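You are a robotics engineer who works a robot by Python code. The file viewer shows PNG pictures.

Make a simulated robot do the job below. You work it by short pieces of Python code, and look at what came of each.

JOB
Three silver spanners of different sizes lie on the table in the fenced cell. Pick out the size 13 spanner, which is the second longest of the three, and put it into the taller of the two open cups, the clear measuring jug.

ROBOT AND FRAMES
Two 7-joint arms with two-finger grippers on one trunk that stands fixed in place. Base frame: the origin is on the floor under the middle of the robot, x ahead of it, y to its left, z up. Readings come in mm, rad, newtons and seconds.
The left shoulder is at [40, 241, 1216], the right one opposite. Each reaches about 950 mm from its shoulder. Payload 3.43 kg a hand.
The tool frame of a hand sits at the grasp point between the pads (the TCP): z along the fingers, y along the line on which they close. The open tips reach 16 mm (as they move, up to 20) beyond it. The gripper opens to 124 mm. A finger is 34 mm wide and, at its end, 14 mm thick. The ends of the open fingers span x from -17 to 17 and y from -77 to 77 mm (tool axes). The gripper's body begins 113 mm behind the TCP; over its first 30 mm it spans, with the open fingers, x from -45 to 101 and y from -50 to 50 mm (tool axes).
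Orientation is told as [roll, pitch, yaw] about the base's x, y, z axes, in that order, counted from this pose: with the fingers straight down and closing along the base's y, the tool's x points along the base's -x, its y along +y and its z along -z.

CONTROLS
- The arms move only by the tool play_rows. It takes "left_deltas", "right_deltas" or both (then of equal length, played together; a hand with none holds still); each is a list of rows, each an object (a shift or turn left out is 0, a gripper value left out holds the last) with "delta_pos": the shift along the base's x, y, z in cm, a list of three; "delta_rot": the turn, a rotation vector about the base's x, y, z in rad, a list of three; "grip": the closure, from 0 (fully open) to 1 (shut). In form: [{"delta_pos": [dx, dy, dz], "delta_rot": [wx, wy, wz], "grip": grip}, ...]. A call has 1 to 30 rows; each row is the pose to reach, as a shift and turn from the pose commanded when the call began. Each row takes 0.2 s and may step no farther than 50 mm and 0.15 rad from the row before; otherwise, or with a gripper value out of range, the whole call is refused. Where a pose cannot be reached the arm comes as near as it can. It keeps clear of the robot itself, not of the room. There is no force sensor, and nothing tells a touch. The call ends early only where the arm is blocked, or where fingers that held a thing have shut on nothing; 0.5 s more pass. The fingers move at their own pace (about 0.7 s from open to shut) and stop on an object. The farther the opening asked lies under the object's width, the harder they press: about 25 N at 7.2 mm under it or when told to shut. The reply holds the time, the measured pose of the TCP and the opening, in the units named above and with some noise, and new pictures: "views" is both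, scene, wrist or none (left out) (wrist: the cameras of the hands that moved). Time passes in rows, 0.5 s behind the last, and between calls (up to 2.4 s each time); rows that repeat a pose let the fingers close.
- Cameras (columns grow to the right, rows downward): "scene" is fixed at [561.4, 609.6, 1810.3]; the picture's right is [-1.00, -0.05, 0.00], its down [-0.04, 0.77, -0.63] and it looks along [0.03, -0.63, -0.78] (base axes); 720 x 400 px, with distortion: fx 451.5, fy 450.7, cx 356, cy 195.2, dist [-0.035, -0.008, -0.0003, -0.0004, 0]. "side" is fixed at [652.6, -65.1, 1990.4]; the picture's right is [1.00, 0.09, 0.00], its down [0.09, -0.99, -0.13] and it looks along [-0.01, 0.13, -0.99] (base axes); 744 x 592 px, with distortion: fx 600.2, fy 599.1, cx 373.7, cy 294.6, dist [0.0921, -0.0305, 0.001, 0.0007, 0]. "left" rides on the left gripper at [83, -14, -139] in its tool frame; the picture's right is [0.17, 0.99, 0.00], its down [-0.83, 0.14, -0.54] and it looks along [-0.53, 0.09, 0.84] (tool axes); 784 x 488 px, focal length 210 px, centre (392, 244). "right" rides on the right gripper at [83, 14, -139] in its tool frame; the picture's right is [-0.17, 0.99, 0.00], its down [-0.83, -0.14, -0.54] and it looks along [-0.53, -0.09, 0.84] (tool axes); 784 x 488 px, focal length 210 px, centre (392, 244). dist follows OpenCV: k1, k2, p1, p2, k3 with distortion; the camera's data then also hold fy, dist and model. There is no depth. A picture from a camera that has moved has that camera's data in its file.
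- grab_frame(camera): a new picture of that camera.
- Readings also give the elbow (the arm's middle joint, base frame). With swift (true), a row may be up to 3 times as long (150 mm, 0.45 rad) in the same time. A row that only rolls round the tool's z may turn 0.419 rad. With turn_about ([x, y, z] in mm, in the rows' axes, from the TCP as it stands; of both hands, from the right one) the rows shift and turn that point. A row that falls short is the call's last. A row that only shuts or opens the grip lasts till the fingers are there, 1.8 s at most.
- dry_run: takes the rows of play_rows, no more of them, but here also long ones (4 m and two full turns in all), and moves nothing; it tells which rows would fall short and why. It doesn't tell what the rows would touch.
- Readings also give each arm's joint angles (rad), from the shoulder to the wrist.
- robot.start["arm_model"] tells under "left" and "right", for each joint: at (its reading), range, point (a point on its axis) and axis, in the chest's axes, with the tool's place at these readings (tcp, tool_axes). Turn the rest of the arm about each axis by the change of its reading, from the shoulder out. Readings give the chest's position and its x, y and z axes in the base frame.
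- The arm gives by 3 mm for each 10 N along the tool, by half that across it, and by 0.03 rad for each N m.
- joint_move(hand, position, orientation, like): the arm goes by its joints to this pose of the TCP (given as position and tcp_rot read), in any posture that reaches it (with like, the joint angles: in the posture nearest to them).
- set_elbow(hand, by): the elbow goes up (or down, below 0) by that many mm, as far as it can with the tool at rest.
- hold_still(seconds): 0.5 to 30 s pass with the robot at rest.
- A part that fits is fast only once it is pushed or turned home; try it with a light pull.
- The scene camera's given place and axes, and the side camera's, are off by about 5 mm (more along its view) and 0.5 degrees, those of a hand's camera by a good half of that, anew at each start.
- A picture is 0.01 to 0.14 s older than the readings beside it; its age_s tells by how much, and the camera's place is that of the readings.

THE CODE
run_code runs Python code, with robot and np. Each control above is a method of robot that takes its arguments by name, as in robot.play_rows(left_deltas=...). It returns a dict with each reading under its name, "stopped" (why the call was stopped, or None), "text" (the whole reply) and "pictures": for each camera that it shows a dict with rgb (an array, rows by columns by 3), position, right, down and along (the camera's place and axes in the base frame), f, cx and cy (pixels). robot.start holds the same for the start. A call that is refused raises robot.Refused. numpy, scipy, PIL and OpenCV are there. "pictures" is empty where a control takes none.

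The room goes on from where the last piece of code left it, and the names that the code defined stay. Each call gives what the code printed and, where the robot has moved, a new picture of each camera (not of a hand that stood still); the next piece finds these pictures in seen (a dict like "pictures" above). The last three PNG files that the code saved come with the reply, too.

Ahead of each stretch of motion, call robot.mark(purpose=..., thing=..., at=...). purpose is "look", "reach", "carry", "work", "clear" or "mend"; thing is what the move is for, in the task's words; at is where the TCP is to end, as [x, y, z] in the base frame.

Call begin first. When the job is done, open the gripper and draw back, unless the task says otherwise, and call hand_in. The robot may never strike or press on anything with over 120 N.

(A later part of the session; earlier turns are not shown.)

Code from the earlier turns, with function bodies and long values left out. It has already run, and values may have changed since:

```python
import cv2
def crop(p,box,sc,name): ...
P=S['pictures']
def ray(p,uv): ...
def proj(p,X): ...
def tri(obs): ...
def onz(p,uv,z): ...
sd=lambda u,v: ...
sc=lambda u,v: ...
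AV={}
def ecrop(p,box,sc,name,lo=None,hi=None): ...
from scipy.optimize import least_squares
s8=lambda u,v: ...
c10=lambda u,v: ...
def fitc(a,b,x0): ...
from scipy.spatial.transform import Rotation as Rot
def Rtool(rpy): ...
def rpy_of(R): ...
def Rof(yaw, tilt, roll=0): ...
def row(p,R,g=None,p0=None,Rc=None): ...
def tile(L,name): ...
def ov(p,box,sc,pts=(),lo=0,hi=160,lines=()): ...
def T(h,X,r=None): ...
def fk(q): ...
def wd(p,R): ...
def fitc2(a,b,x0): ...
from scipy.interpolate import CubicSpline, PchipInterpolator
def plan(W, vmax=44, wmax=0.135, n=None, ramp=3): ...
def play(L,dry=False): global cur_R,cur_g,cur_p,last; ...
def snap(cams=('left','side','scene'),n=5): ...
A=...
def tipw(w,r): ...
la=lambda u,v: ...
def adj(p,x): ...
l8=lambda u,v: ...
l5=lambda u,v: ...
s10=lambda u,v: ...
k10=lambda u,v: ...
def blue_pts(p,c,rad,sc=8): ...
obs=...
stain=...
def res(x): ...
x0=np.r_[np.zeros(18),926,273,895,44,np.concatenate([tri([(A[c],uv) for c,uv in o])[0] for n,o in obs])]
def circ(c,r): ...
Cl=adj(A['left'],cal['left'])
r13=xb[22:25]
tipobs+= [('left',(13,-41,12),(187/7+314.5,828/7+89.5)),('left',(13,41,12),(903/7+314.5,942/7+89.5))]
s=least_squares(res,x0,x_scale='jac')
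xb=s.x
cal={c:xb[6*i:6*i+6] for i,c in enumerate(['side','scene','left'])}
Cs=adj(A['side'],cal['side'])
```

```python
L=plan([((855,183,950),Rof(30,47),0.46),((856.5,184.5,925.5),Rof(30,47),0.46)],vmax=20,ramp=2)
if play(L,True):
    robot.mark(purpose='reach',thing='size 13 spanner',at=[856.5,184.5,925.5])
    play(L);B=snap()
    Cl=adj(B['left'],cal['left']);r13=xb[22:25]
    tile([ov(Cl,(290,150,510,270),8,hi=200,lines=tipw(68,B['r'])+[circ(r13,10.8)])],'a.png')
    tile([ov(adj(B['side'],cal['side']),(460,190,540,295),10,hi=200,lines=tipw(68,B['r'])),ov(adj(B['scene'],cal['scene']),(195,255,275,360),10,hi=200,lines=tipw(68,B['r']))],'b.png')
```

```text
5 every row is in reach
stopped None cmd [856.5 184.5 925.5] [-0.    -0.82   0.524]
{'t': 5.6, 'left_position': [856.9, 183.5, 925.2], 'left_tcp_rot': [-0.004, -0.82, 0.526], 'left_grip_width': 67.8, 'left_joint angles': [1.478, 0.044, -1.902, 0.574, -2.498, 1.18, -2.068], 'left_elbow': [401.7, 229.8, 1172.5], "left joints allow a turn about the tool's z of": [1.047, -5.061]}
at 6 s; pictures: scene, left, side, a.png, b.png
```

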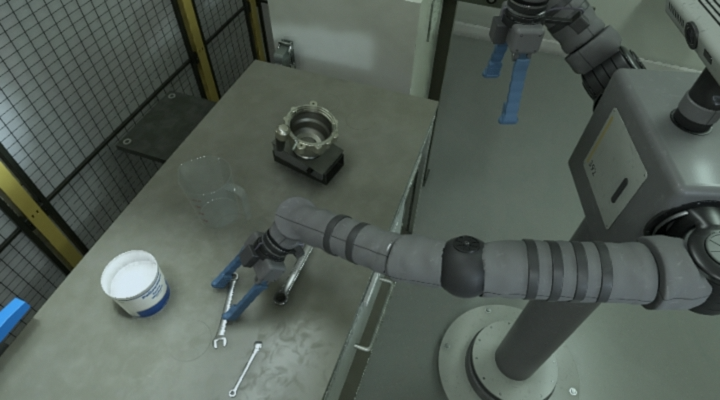

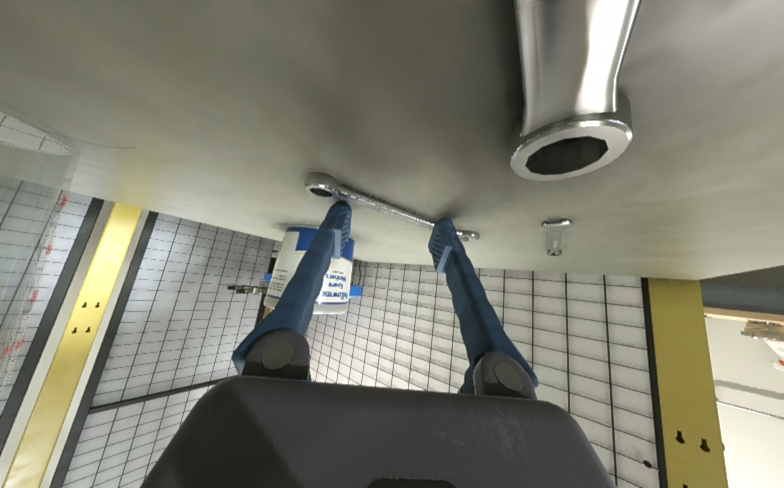

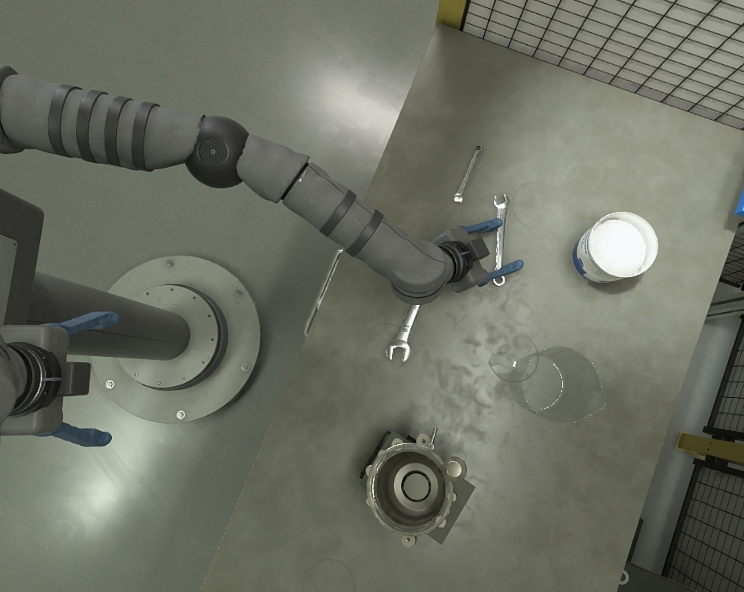

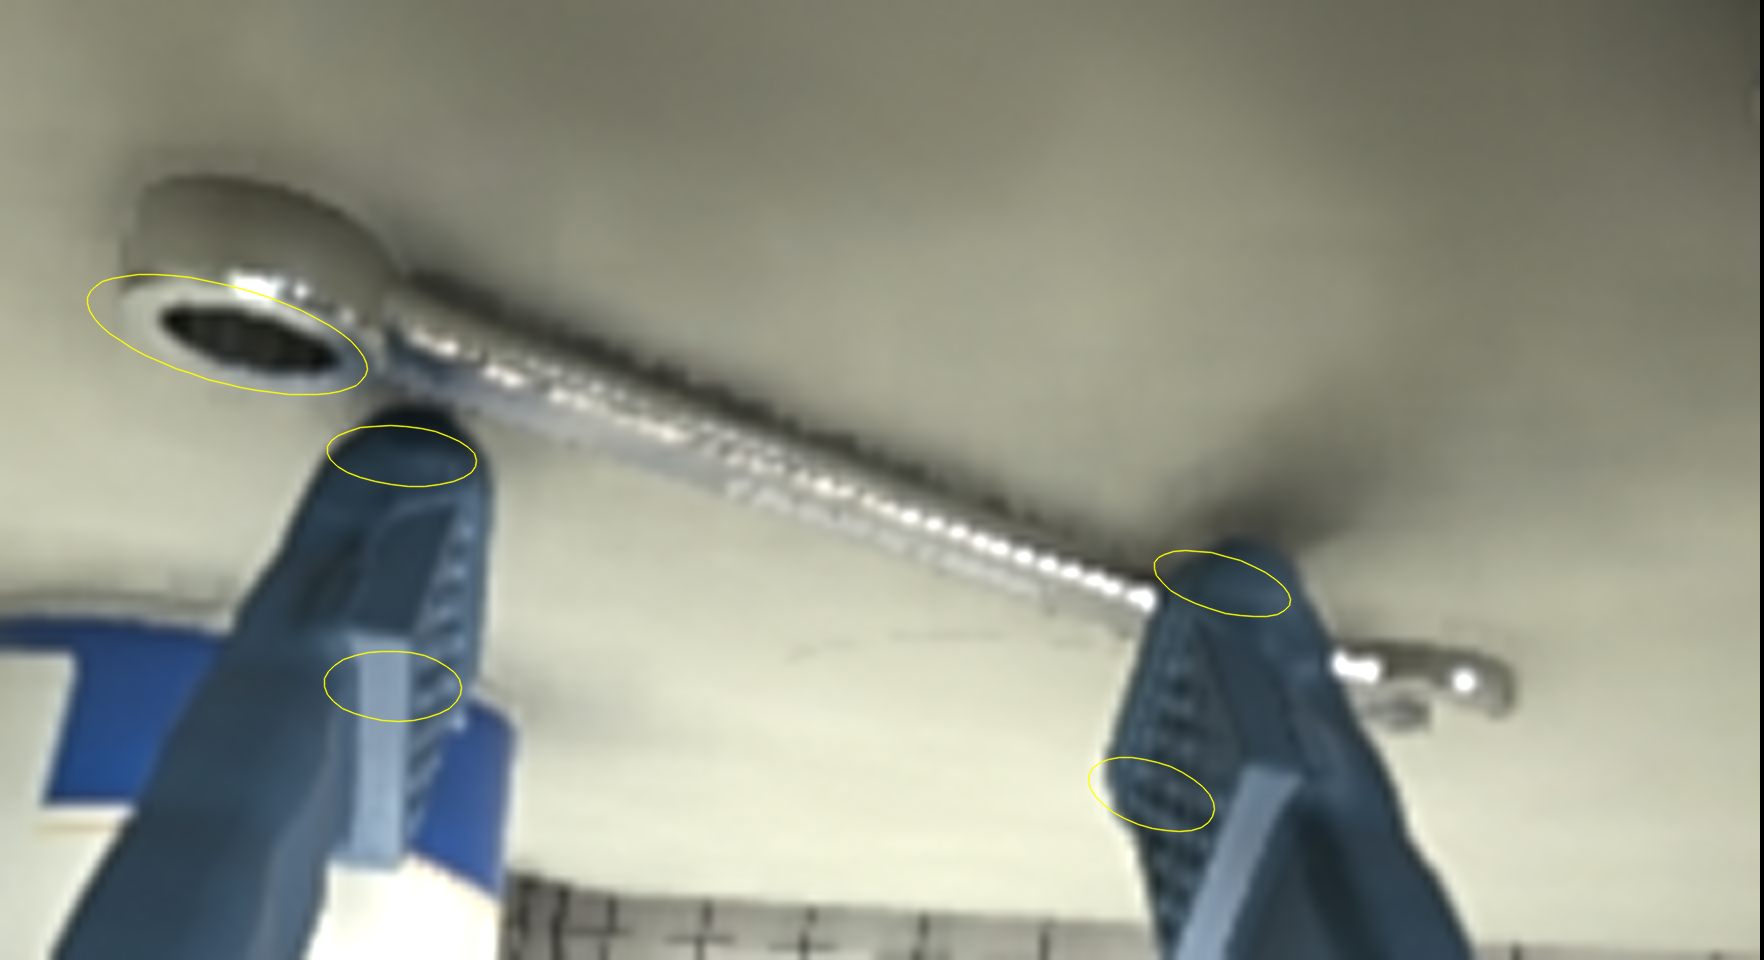

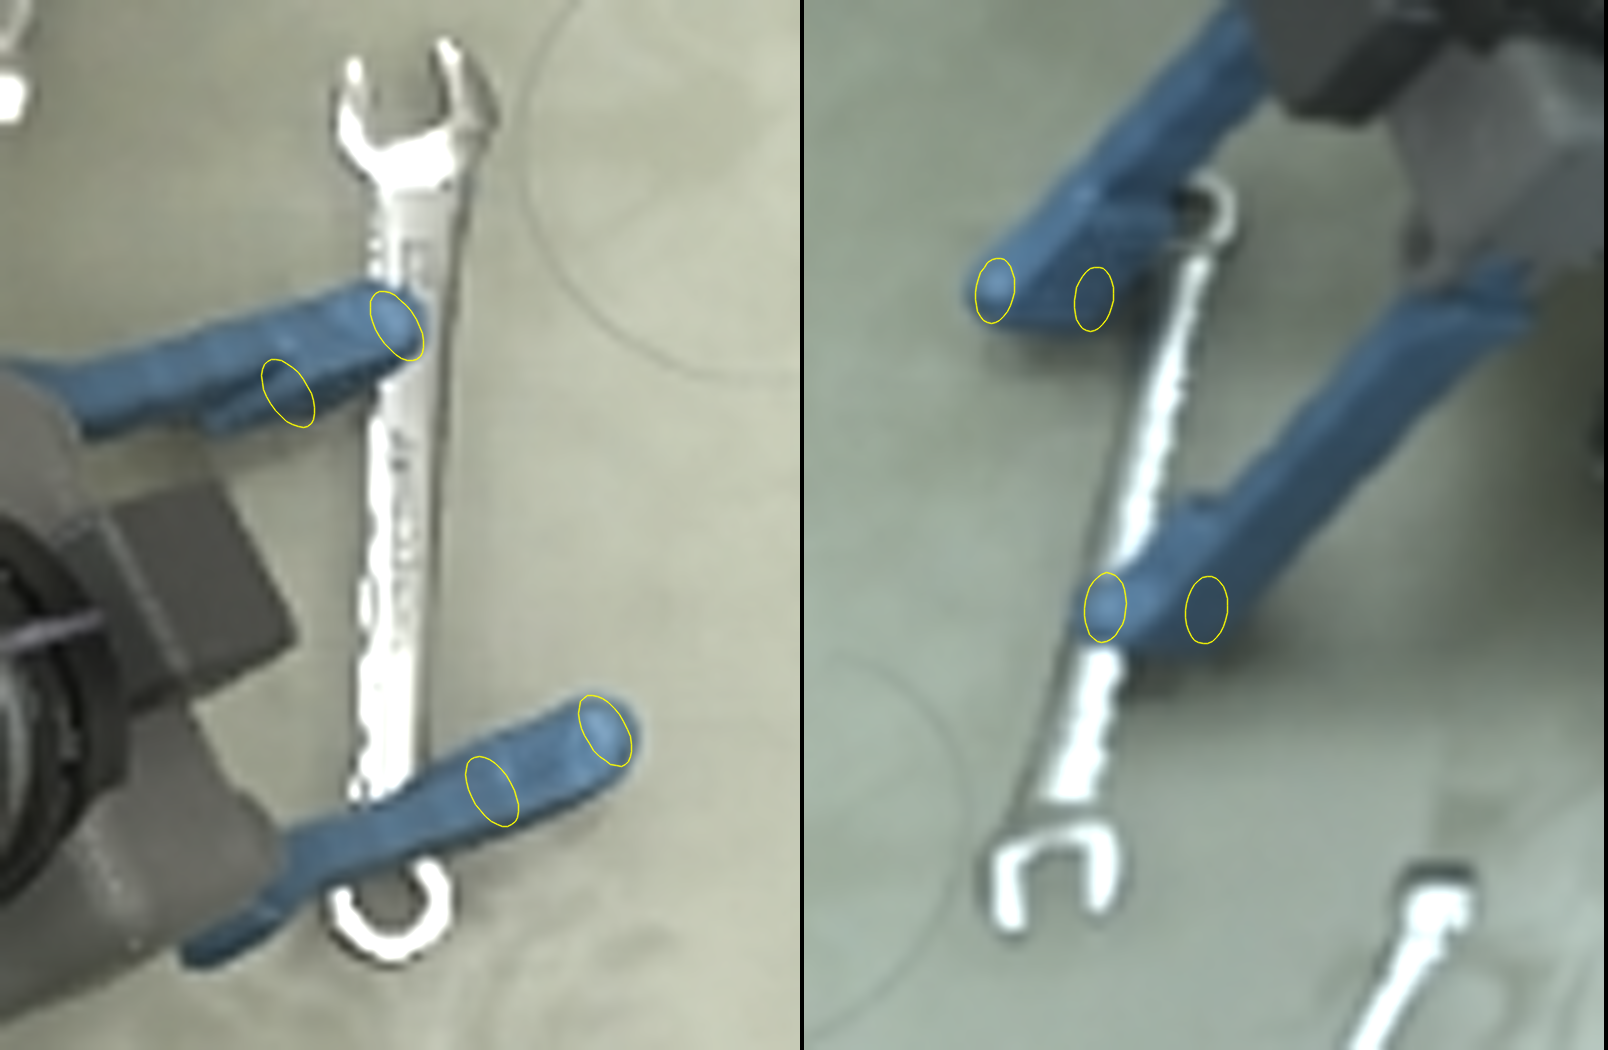

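```python
m8=lambda u,v:(u/8+290-.5,v/8+150-.5)
def onx(p,uv,x):
    o,v=ray(p,uv);return (o+v*(x-o[0])/v[0]).round(1)
def atd(p,uv,xy,dd=0):
    o,v=ray(p,uv);d=np.linalg.norm(np.array(xy)[:2]-o[:2])+dd;return (o+v*d/np.linalg.norm(v[:2])).round(1)
print('ring bottom',atd(Cl,m8(275,185),r13,-10),'ring top',atd(Cl,m8(250,340),r13))
print('tipB',atd(Cl,m8(420,402),T('left',(15,-41,16),B['r'])[0]),'tipA',atd(Cl,m8(1252,537),T('left',(15,41,16),B['r'])[0]))
for q in [(450,308),(440,345),(440,358),(680,400),(670,433),(960,500),(950,532)]: print(q,onx(Cl,m8(*q),853.3))
for q in [(520,430),(700,490)]: print(q,onx(Cl,m8(*q),864.5))
```

```text
ring bottom [850.2 124.5 899.8] ring top [859.7 127.4 908.6]
tipB [878.5 149.1 901.4] tipA [835.4 221.7 901.9]
(450, 308) [853.3 141.  902.5]
(440, 345) [853.3 140.7 905.9]
(440, 358) [853.3 140.9 907. ]
(680, 400) [853.3 163.8 902.7]
(670, 433) [853.3 163.2 906. ]
(960, 500) [853.3 197.7 901.7]
(950, 532) [853.3 196.9 905.4]
(520, 430) [864.5 153.8 906.2]
(700, 490) [864.5 173.6 905.8]
at 6 s; pictures: none, as the robot has not moved
```

```python
K=np.array([ # row, x,y,z,yaw,tilt
 [0,856.5,184.5,925.5,30,47],[2,857.5,176,924.3,29.5,47],[4,858.5,165,923.6,28.5,47],[6,856,159,922.9,28,46],[8,846,163,922.8,30.5,43.5],[10,831,173.5,922.8,35,39.5],[12,818,186,922.8,39,36.5],[13,815,189,922.8,40,36]])
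F=PchipInterpolator(K[:,0],K[:,1:])
G=[0.58,0.68,0.76,0.82,0.865]+[0.865]*8
L=[(F(i)[:3],Rof(*F(i)[3:]),G[i-1]) for i in range(1,14)]
print([round(float(wd(*w[:2])),1) for w in L])
def tipw(w,r):
    Ls=[];zc=-103+np.sqrt(116**2-(w/2+7-37)**2)
    for s in (-1,1):
        for x in (-13,13):
            a=np.linspace(0,2*np.pi,30)
            Ls.append(T('left',np.c_[np.full(30,x),s*(w/2+7)+7*np.cos(a),zc+7*np.sin(a)],r))
    return Ls
if play(L,True):
    robot.mark(purpose='work',thing='size 13 spanner',at=[815,189,922.8])
    play(L);C=snap()
    Cl=adj(C['left'],cal['left']);w=C['r']['left_grip_width']
    tile([ov(Cl,(310,160,470,280),10,hi=200)],'a.png')
    tile([ov(adj(C['side'],cal['side']),(440,190,550,290),9,hi=200,lines=tipw(w,C['r'])),ov(adj(C['scene'],cal['scene']),(185,260,295,360),9,hi=200,lines=tipw(w,C['r']))],'b.png')
```

```text
[689.5, 690.4, 691.4, 692.0, 692.1, 691.7, 691.0, 690.4, 690.0, 689.6, 688.6, 687.6, 686.9]
13 every row is in reach
stopped None cmd [815.  189.  922.8] [-0.    -0.628  0.698]
{'t': 8.7, 'left_position': [815.0, 188.3, 922.8], 'left_tcp_rot': [0.0, -0.624, 0.696], 'left_grip_width': 16.5, 'left_joint angles': [1.518, 0.058, -1.881, 0.597, -2.372, 1.407, -2.131], 'left_elbow': [405.2, 232.6, 1188.5], "left joints allow a turn about the tool's z of": [0.873, -5.236]}
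at 9 s; pictures: scene, left, side, a.png, b.png
```

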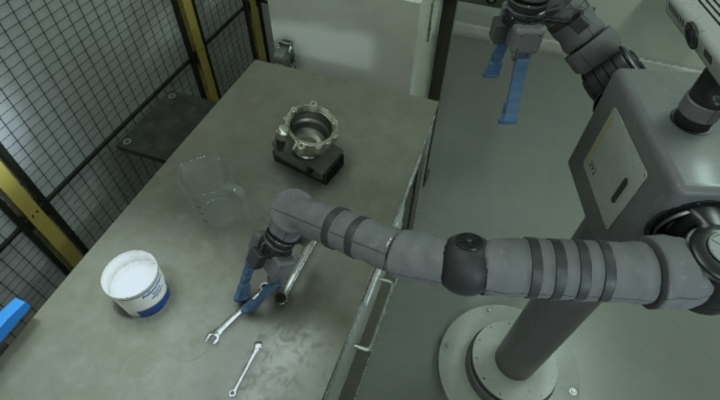

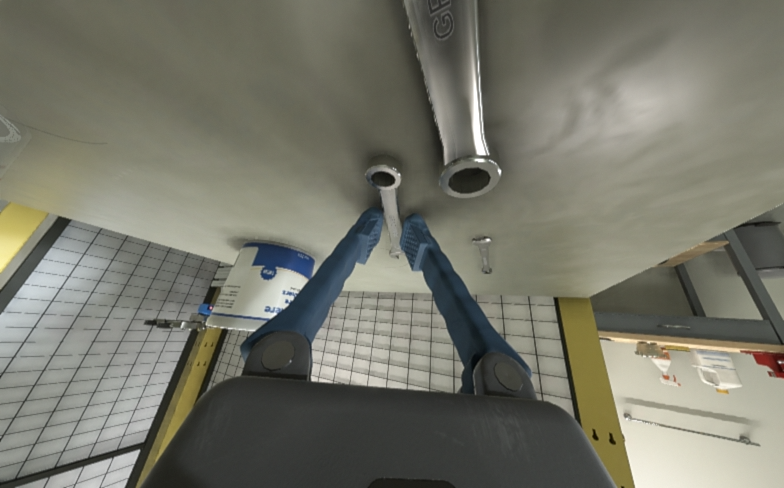

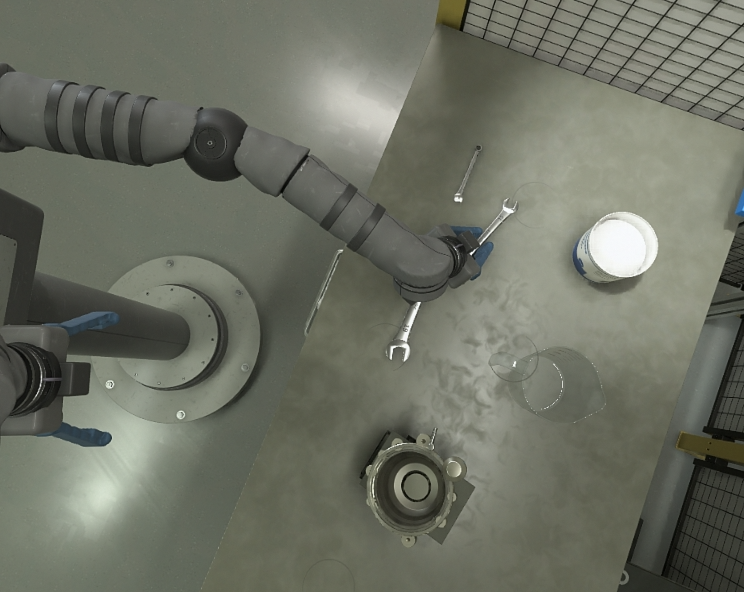

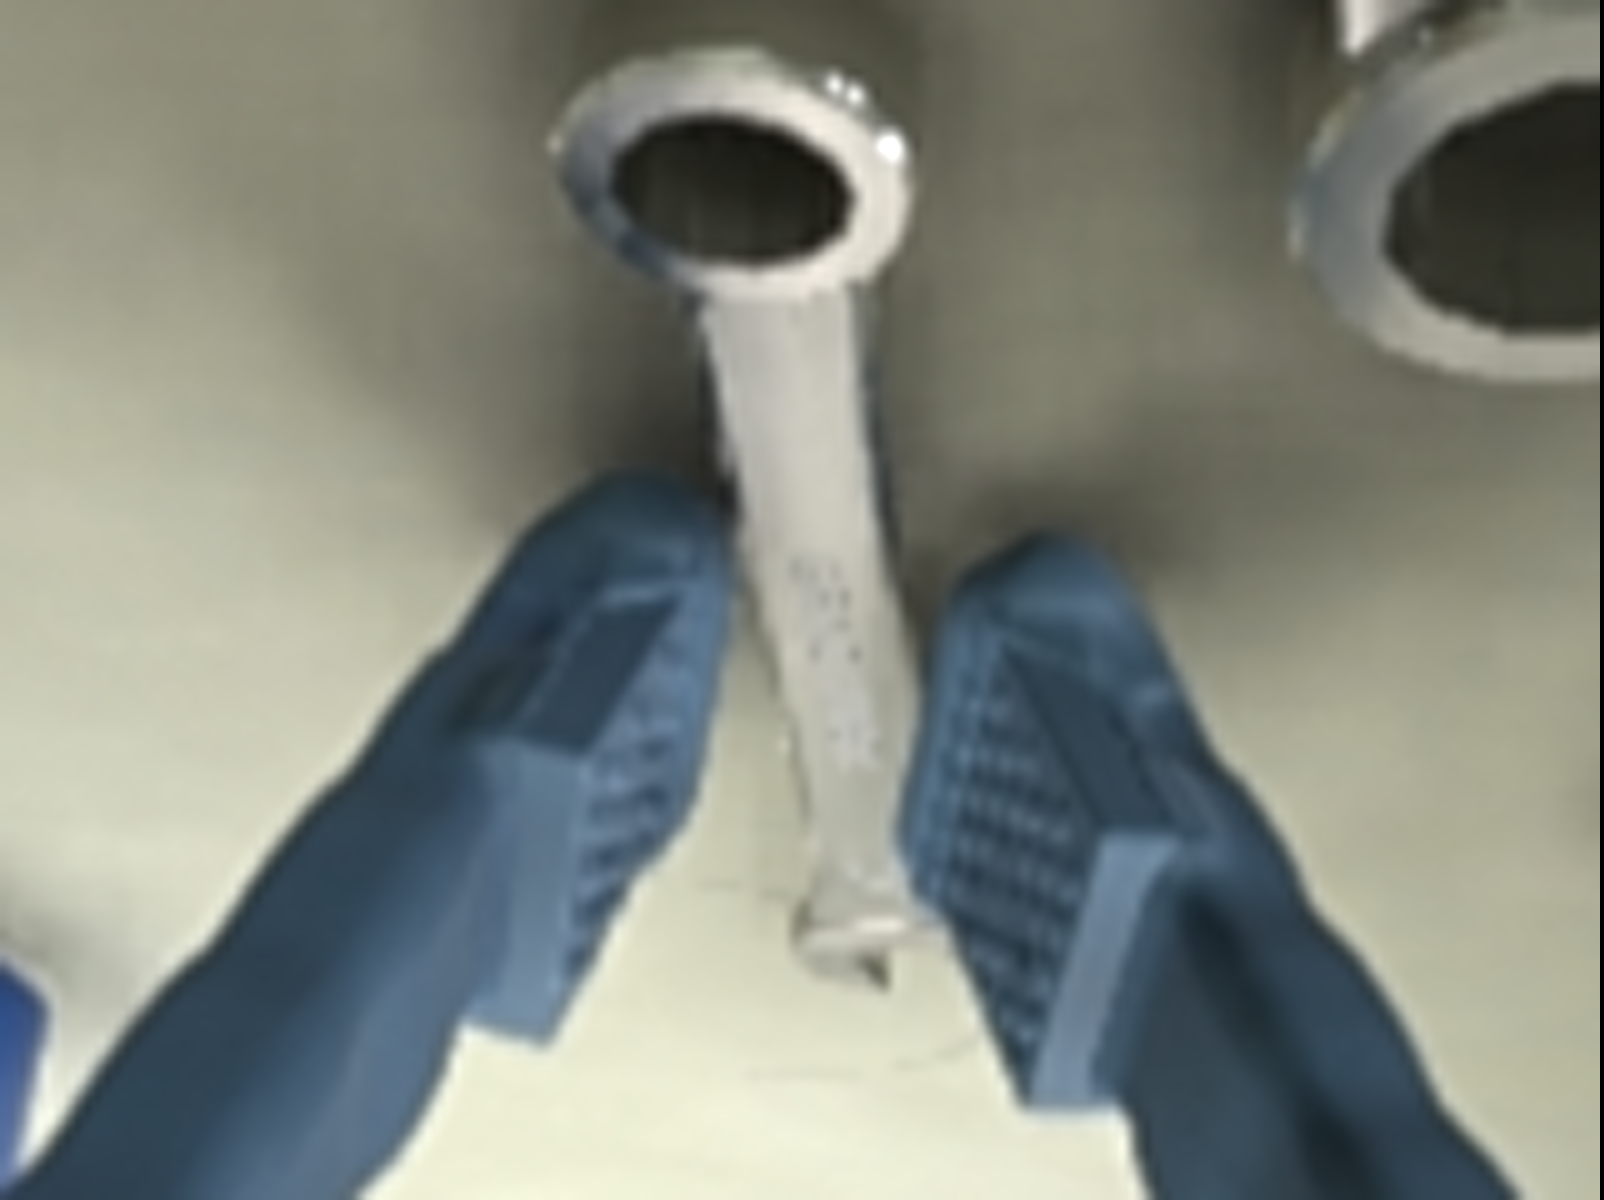

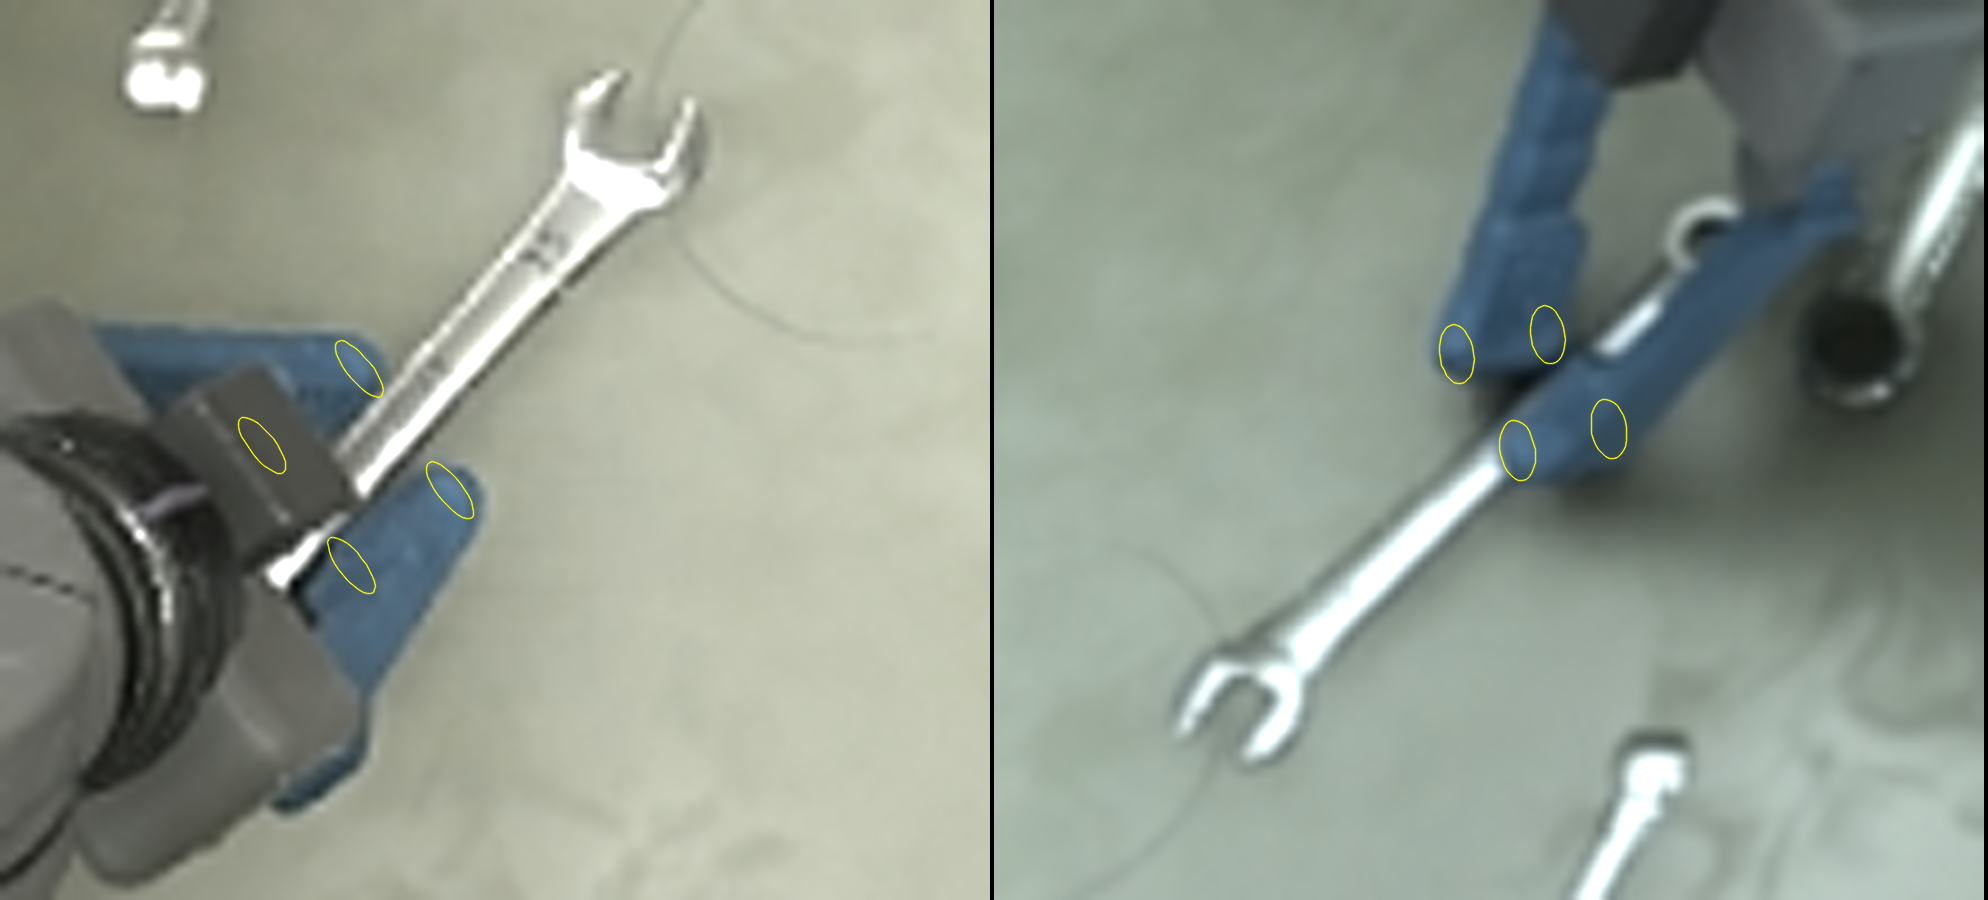

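```python
n10=lambda u,v:(u/10+310-.5,v/10+160-.5)
s9=lambda u,v:(u/9+440-.5,v/9+190-.5)
k9=lambda u,v:((u-994)/9+185-.5,v/9+260-.5)
Cs=adj(C['side'],cal['side']);Ck=adj(C['scene'],cal['scene'])
ring=onz(Cl,n10(733,189),908.8);print(ring,onz(Ck,k9(1708,236),908.8),tri([(Cl,n10(733,189)),(Ck,k9(1708,236))]))
neck=onz(Cs,s9(598,205),904);print(neck,onz(Cs,s9(372,452),905),onz(Cs,s9(690,95),903))
print(np.degrees(np.arctan2(*(neck-ring)[1::-1])))
print('tips',T('left',[(13,-15,11),(13,15,11)],C['r']))
print('tipB',atd(Cl,n10(640,470),T('left',(15,-15,15),C['r'])[0]),'tipA',atd(Cl,n10(1055,532),T('left',(15,15,15),C['r'])[0]))
for y,t in [(46,36),(50,36),(52,36),(52,40),(52,44),(50,40)]:
    print(y,t,wd((806,176,922),Rof(y,t)),wd((800,181,922),Rof(y,t)))
```

```text
[784.6 146.2 908.8] [786.9 146.6 908.8] (array([786.3, 146.7, 908. ]), [0.8, 0.8])
[867.  253.4 904. ] [824.4 198.  905. ] [884.5 278.3 903. ]
52.45207744340469
tips [[821.453 174.145 906.277]
 [802.219 197.168 906.277]]
tipB [823.1 173.3 900.1] tipA [801.  199.1 899.9]
46 36 693.6671858782485 686.6991288441862
50 36 702.4919235444759 695.4994867203114
52 36 707.0303724879439 700.0271934211155
52 40 703.3897940458212 696.345240526335
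52 44 700.5747068792456 693.4970489447014
50 40 698.3992769710246 691.365965140778
at 9 s; pictures: none, as the robot has not moved
```

```python
L=[((813,183,922.8),Rof(42.5,36.5),.865),((807,174.5,922.7),Rof(46,37.3),.865),((802.3,168.8,922.4),Rof(48.5,37.9),.865),((801,167.3,922.0),Rof(49,38),.865),((801,167.3,922.0),Rof(49,38),1.0)]
if play(L,True):
    robot.mark(purpose='reach',thing='size 13 spanner',at=[801,167.3,922])
    play(L);D=snap()
    Cl=adj(D['left'],cal['left']);w=D['r']['left_grip_width']
    tile([ov(Cl,(310,160,470,280),10,hi=200)],'a.png')
```

```text
5 every row is in reach
stopped stopped in row 5 (left hand): the held thing left the tool; the commanded pose is now the measured one cmd [801.  167.3 922. ] [ 0.    -0.663  0.855]
{'t': 11.2, 'left_position': [801.2, 166.0, 925.9], 'left_tcp_rot': [-0.002, -0.662, 0.859], 'left_grip_width': 0.0, 'left_joint angles': [1.506, -0.068, -1.93, 0.463, -2.402, 1.518, -2.039], 'left_elbow': [403.4, 184.9, 1181.6], "left joints allow a turn about the tool's z of": [0.873, -5.061]}
at 11 s; pictures: scene, left, side, a.png
```

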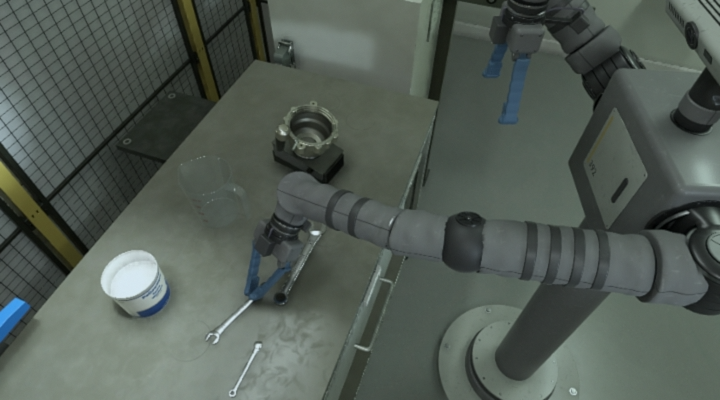

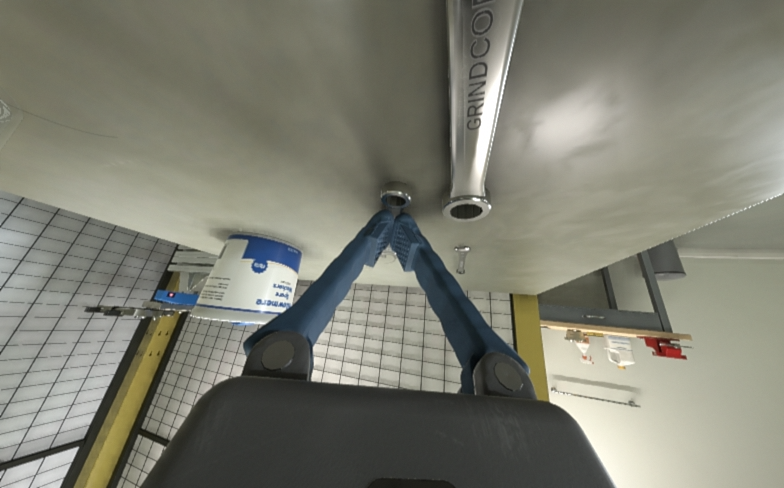

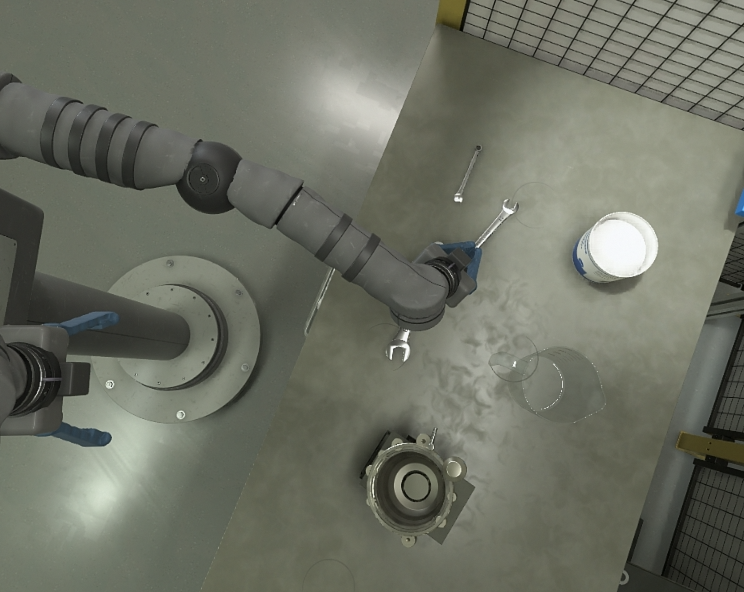

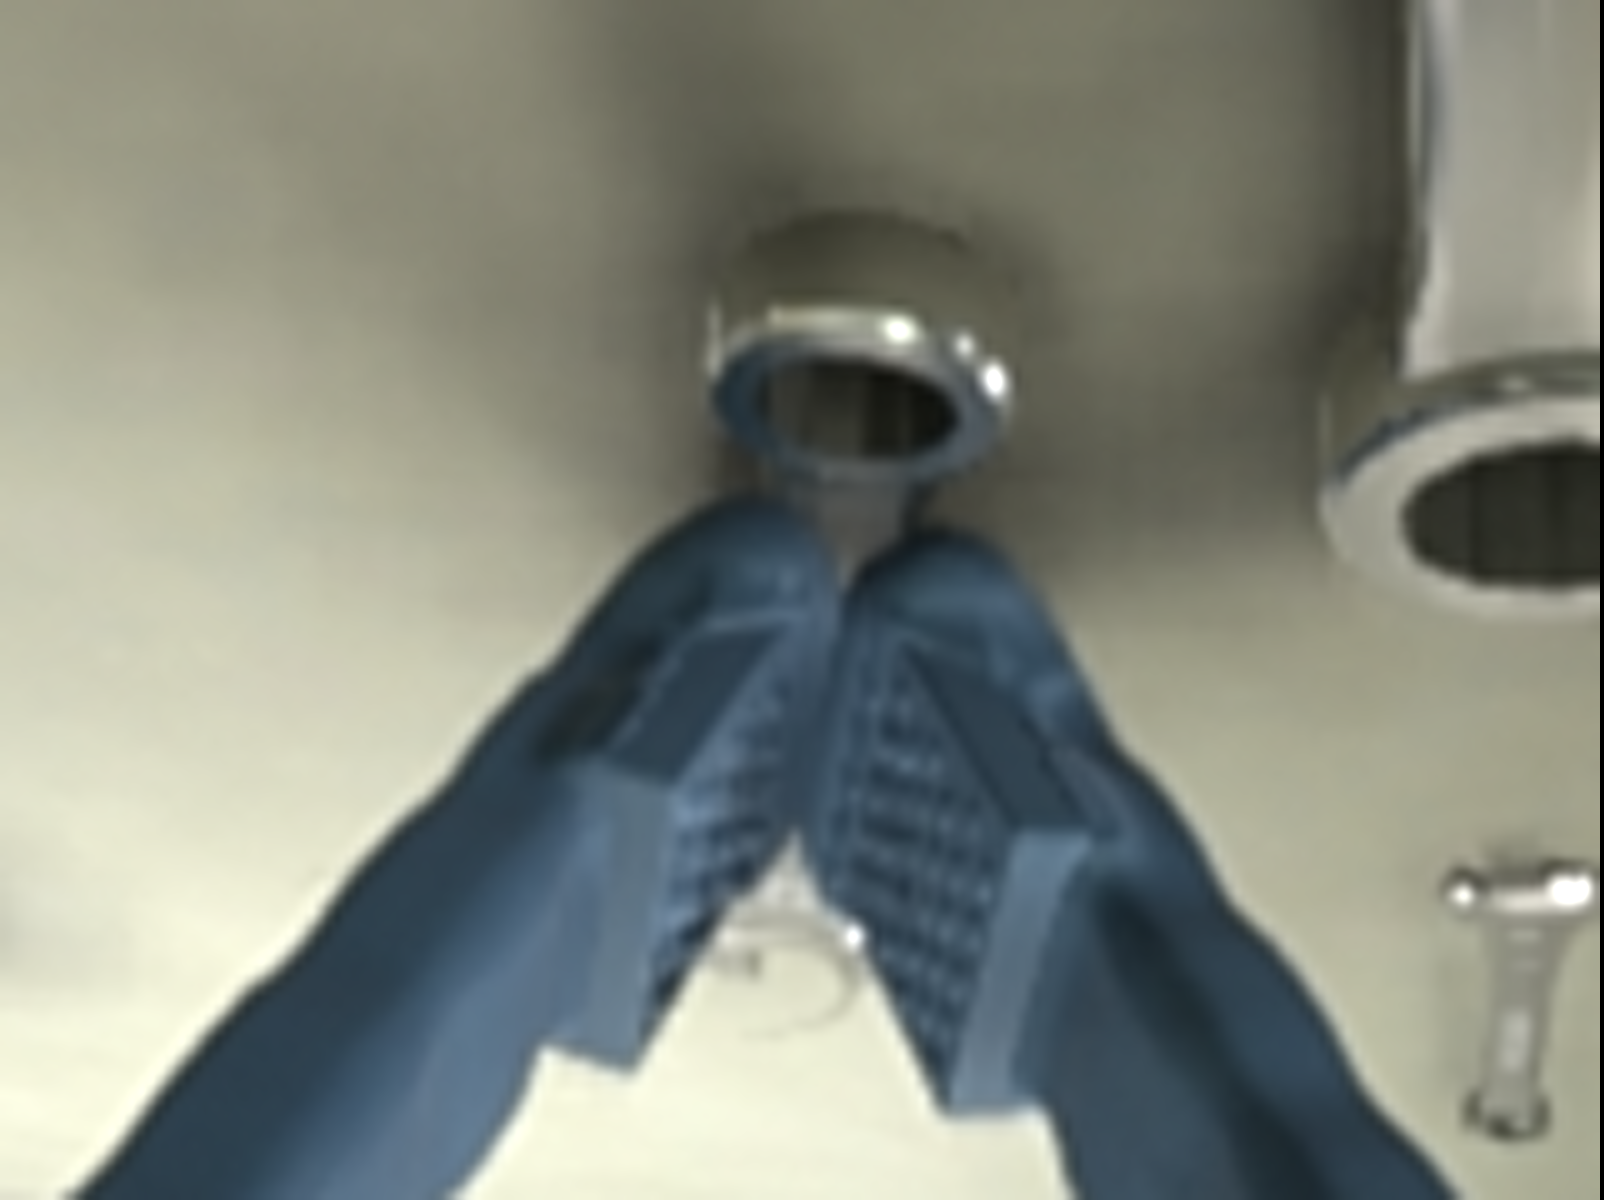

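```python
cur_p=np.array(D['r']['left_position']);cur_R=Rtool(D['r']['left_tcp_rot'])
Cs=adj(D['side'],cal['side']);Ck=adj(D['scene'],cal['scene'])
print(onz(Cl,n10(861,408),908.8),'big',onz(Cl,(466,209),912))
print('ring width',np.linalg.norm(onz(Cl,n10(712,385),908.8)-onz(Cl,n10(1012,425),908.8)))
print('ring bottom',atd(Cl,n10(875,210),ring,-10),'ring top near',atd(Cl,n10(865,320),ring,-10.6))
print('tips',T('left',[(13,-7,9),(13,7,9)],D['r']))
print('tipB',atd(Cl,n10(750,497),T('left',(15,-7,13),D['r'])[0]),'tipA',atd(Cl,n10(945,530),T('left',(15,7,13),D['r'])[0]),'meet',atd(Cl,n10(843,600),T('left',(11.5,0,9),D['r'])[0]))
Rr=Rtool(D['r']['left_tcp_rot']);pp=np.array(D['r']['left_position'])
for q in [(843,600),(795,830)]:
    o,v=ray(Cl,n10(*q));o=Rr.T@(o-pp);v=Rr.T@v
    print([(o+v*(z-o[2])/v[2]).round(1) for z in (7,9,11,13)])
tile([ov(Cs,(440,190,550,290),9,hi=200),ov(Ck,(195,250,305,350),9,hi=200)],'b.png')
tile([ov(AV['side'],(70,185,115,230),14,hi=150),ov(AV['side'],(85,300,130,345),14,hi=150),ov(AV['side'],(75,415,120,460),14,hi=150)],'c.png')
```

```text
[784.5 145.3 908.8] big [743.9 168.8 912. ]
ring width 20.681392603013943
ring bottom [779.6 137.5 899.5] ring top near [779.1 137.1 908.3]
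tips [[803.424 157.834 910.821]
 [792.835 166.992 910.799]]
tipB [803.8 158.6 904.4] tipA [791.8 168.7 904.7] meet [797.7 164.2 912. ]
[array([12.3,  1.3,  7. ]), array([11.3,  1.5,  9. ]), array([10.3,  1.7, 11. ]), array([ 9.4,  1.9, 13. ])]
[array([-9.1,  1. ,  7. ]), array([-10.3,   1.2,   9. ]), array([-11.6,   1.4,  11. ]), array([-12.8,   1.6,  13. ])]
at 11 s; pictures: b.png, c.png
```

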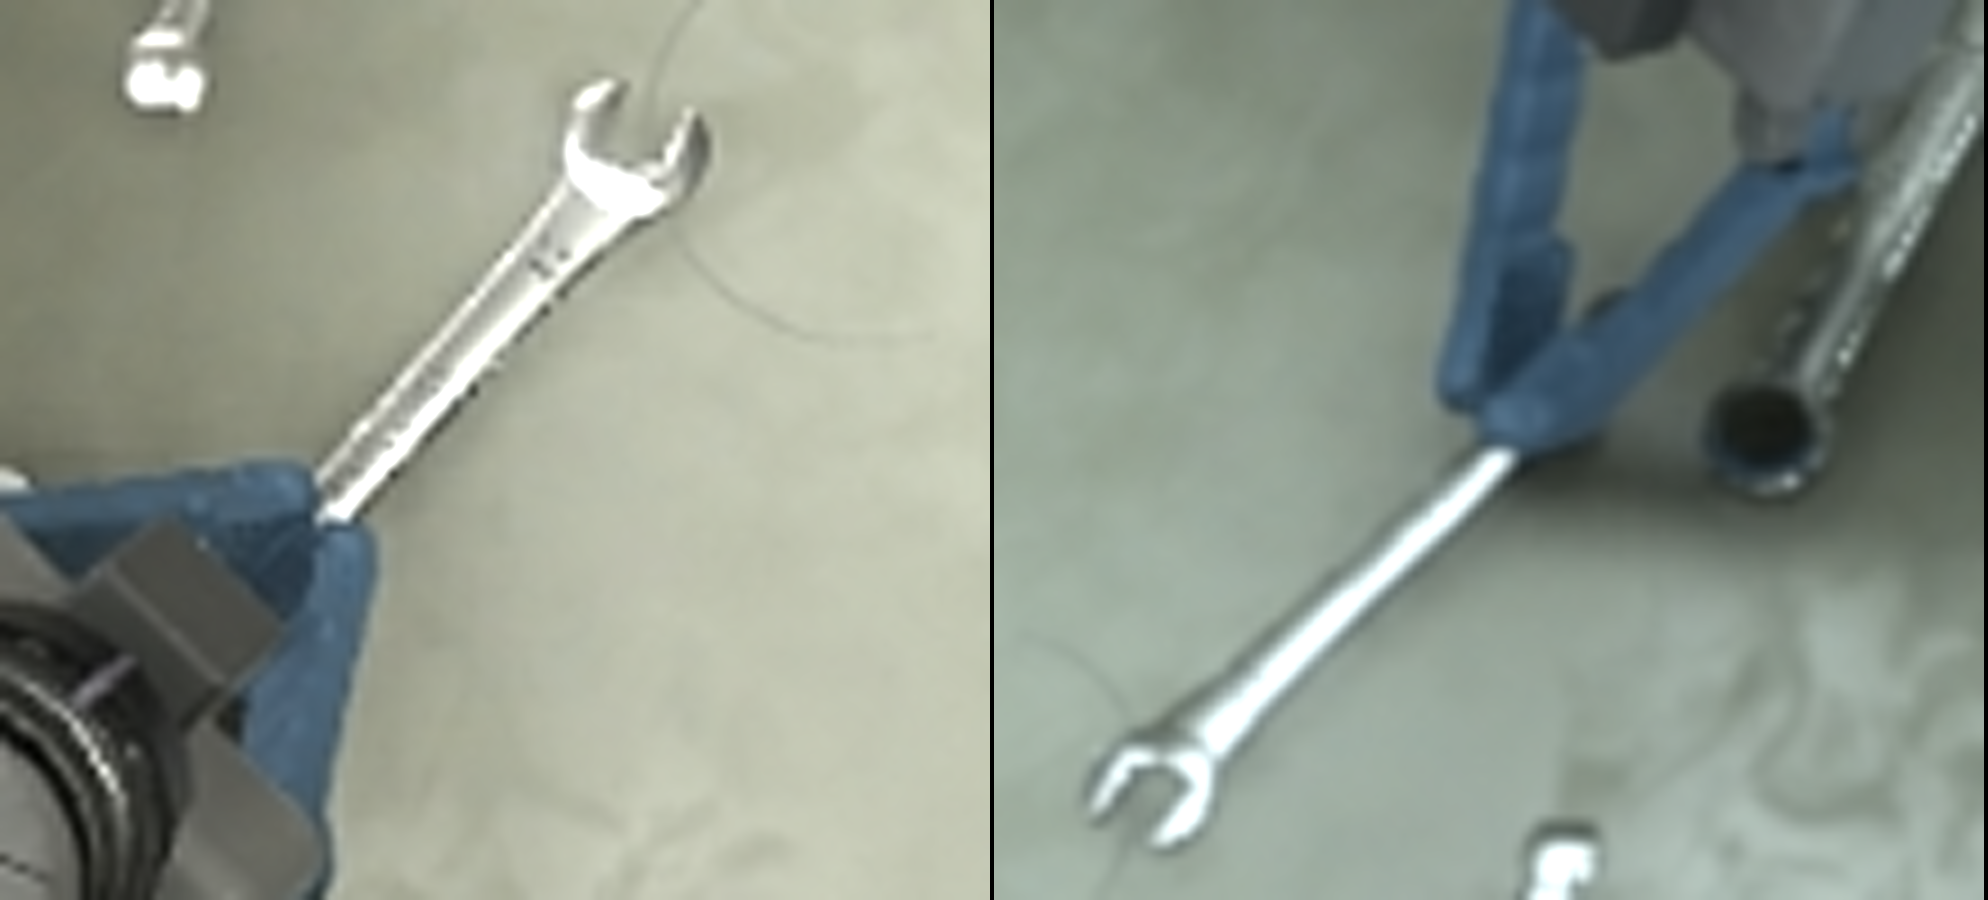

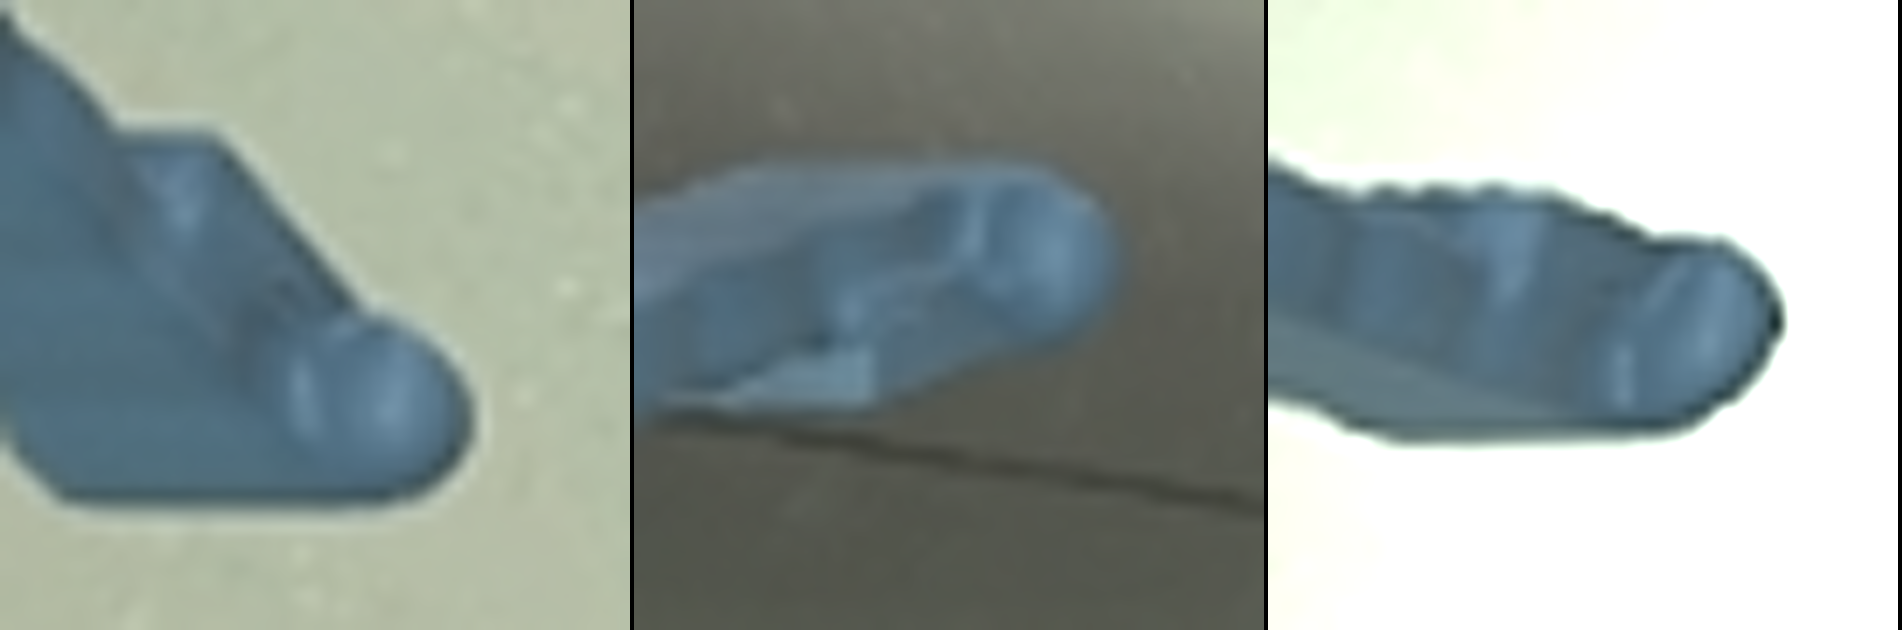

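```python
g=1-29.5/124.1
L=[((800.5,165,930),Rof(48.7,37.5),g),((798.5,162,933),Rof(48,36),g),((795,157,934),Rof(47,33.5),g),((791.3,152,933),Rof(45.8,31),g),((789.2,149.4,930),Rof(45.1,29.3),g),((788.8,149,925.5),Rof(45,29),g),((788.8,149,922.5),Rof(45,29),g)]
if play(L,True):
    robot.mark(purpose='mend',thing='size 13 spanner',at=[788.8,149,922])
    play(L);E=snap()
    Cl=adj(E['left'],cal['left']);w=E['r']['left_grip_width']
    tile([ov(Cl,(310,160,470,280),10,hi=200,pts=T('left',[(10.5,-w/2+1.3,12),(10.5,w/2+1.3,12)],E['r']))],'a.png')
    Ck=adj(E['scene'],cal['scene'])
    tile([ov(Ck,(225,255,305,335),12,hi=160)],'b.png')
```

```text
7 every row is in reach
stopped None cmd [788.8 149.  922.5] [-0.    -0.506  0.785]
{'t': 13.1, 'left_position': [788.3, 150.1, 921.7], 'left_tcp_rot': [-0.005, -0.507, 0.787], 'left_grip_width': 29.9, 'left_joint angles': [1.525, -0.014, -1.859, 0.531, -2.302, 1.525, -2.15], 'left_elbow': [405.0, 208.3, 1187.2], "left joints allow a turn about the tool's z of": [0.873, -5.236]}
at 13 s; pictures: scene, left, side, a.png, b.png
```

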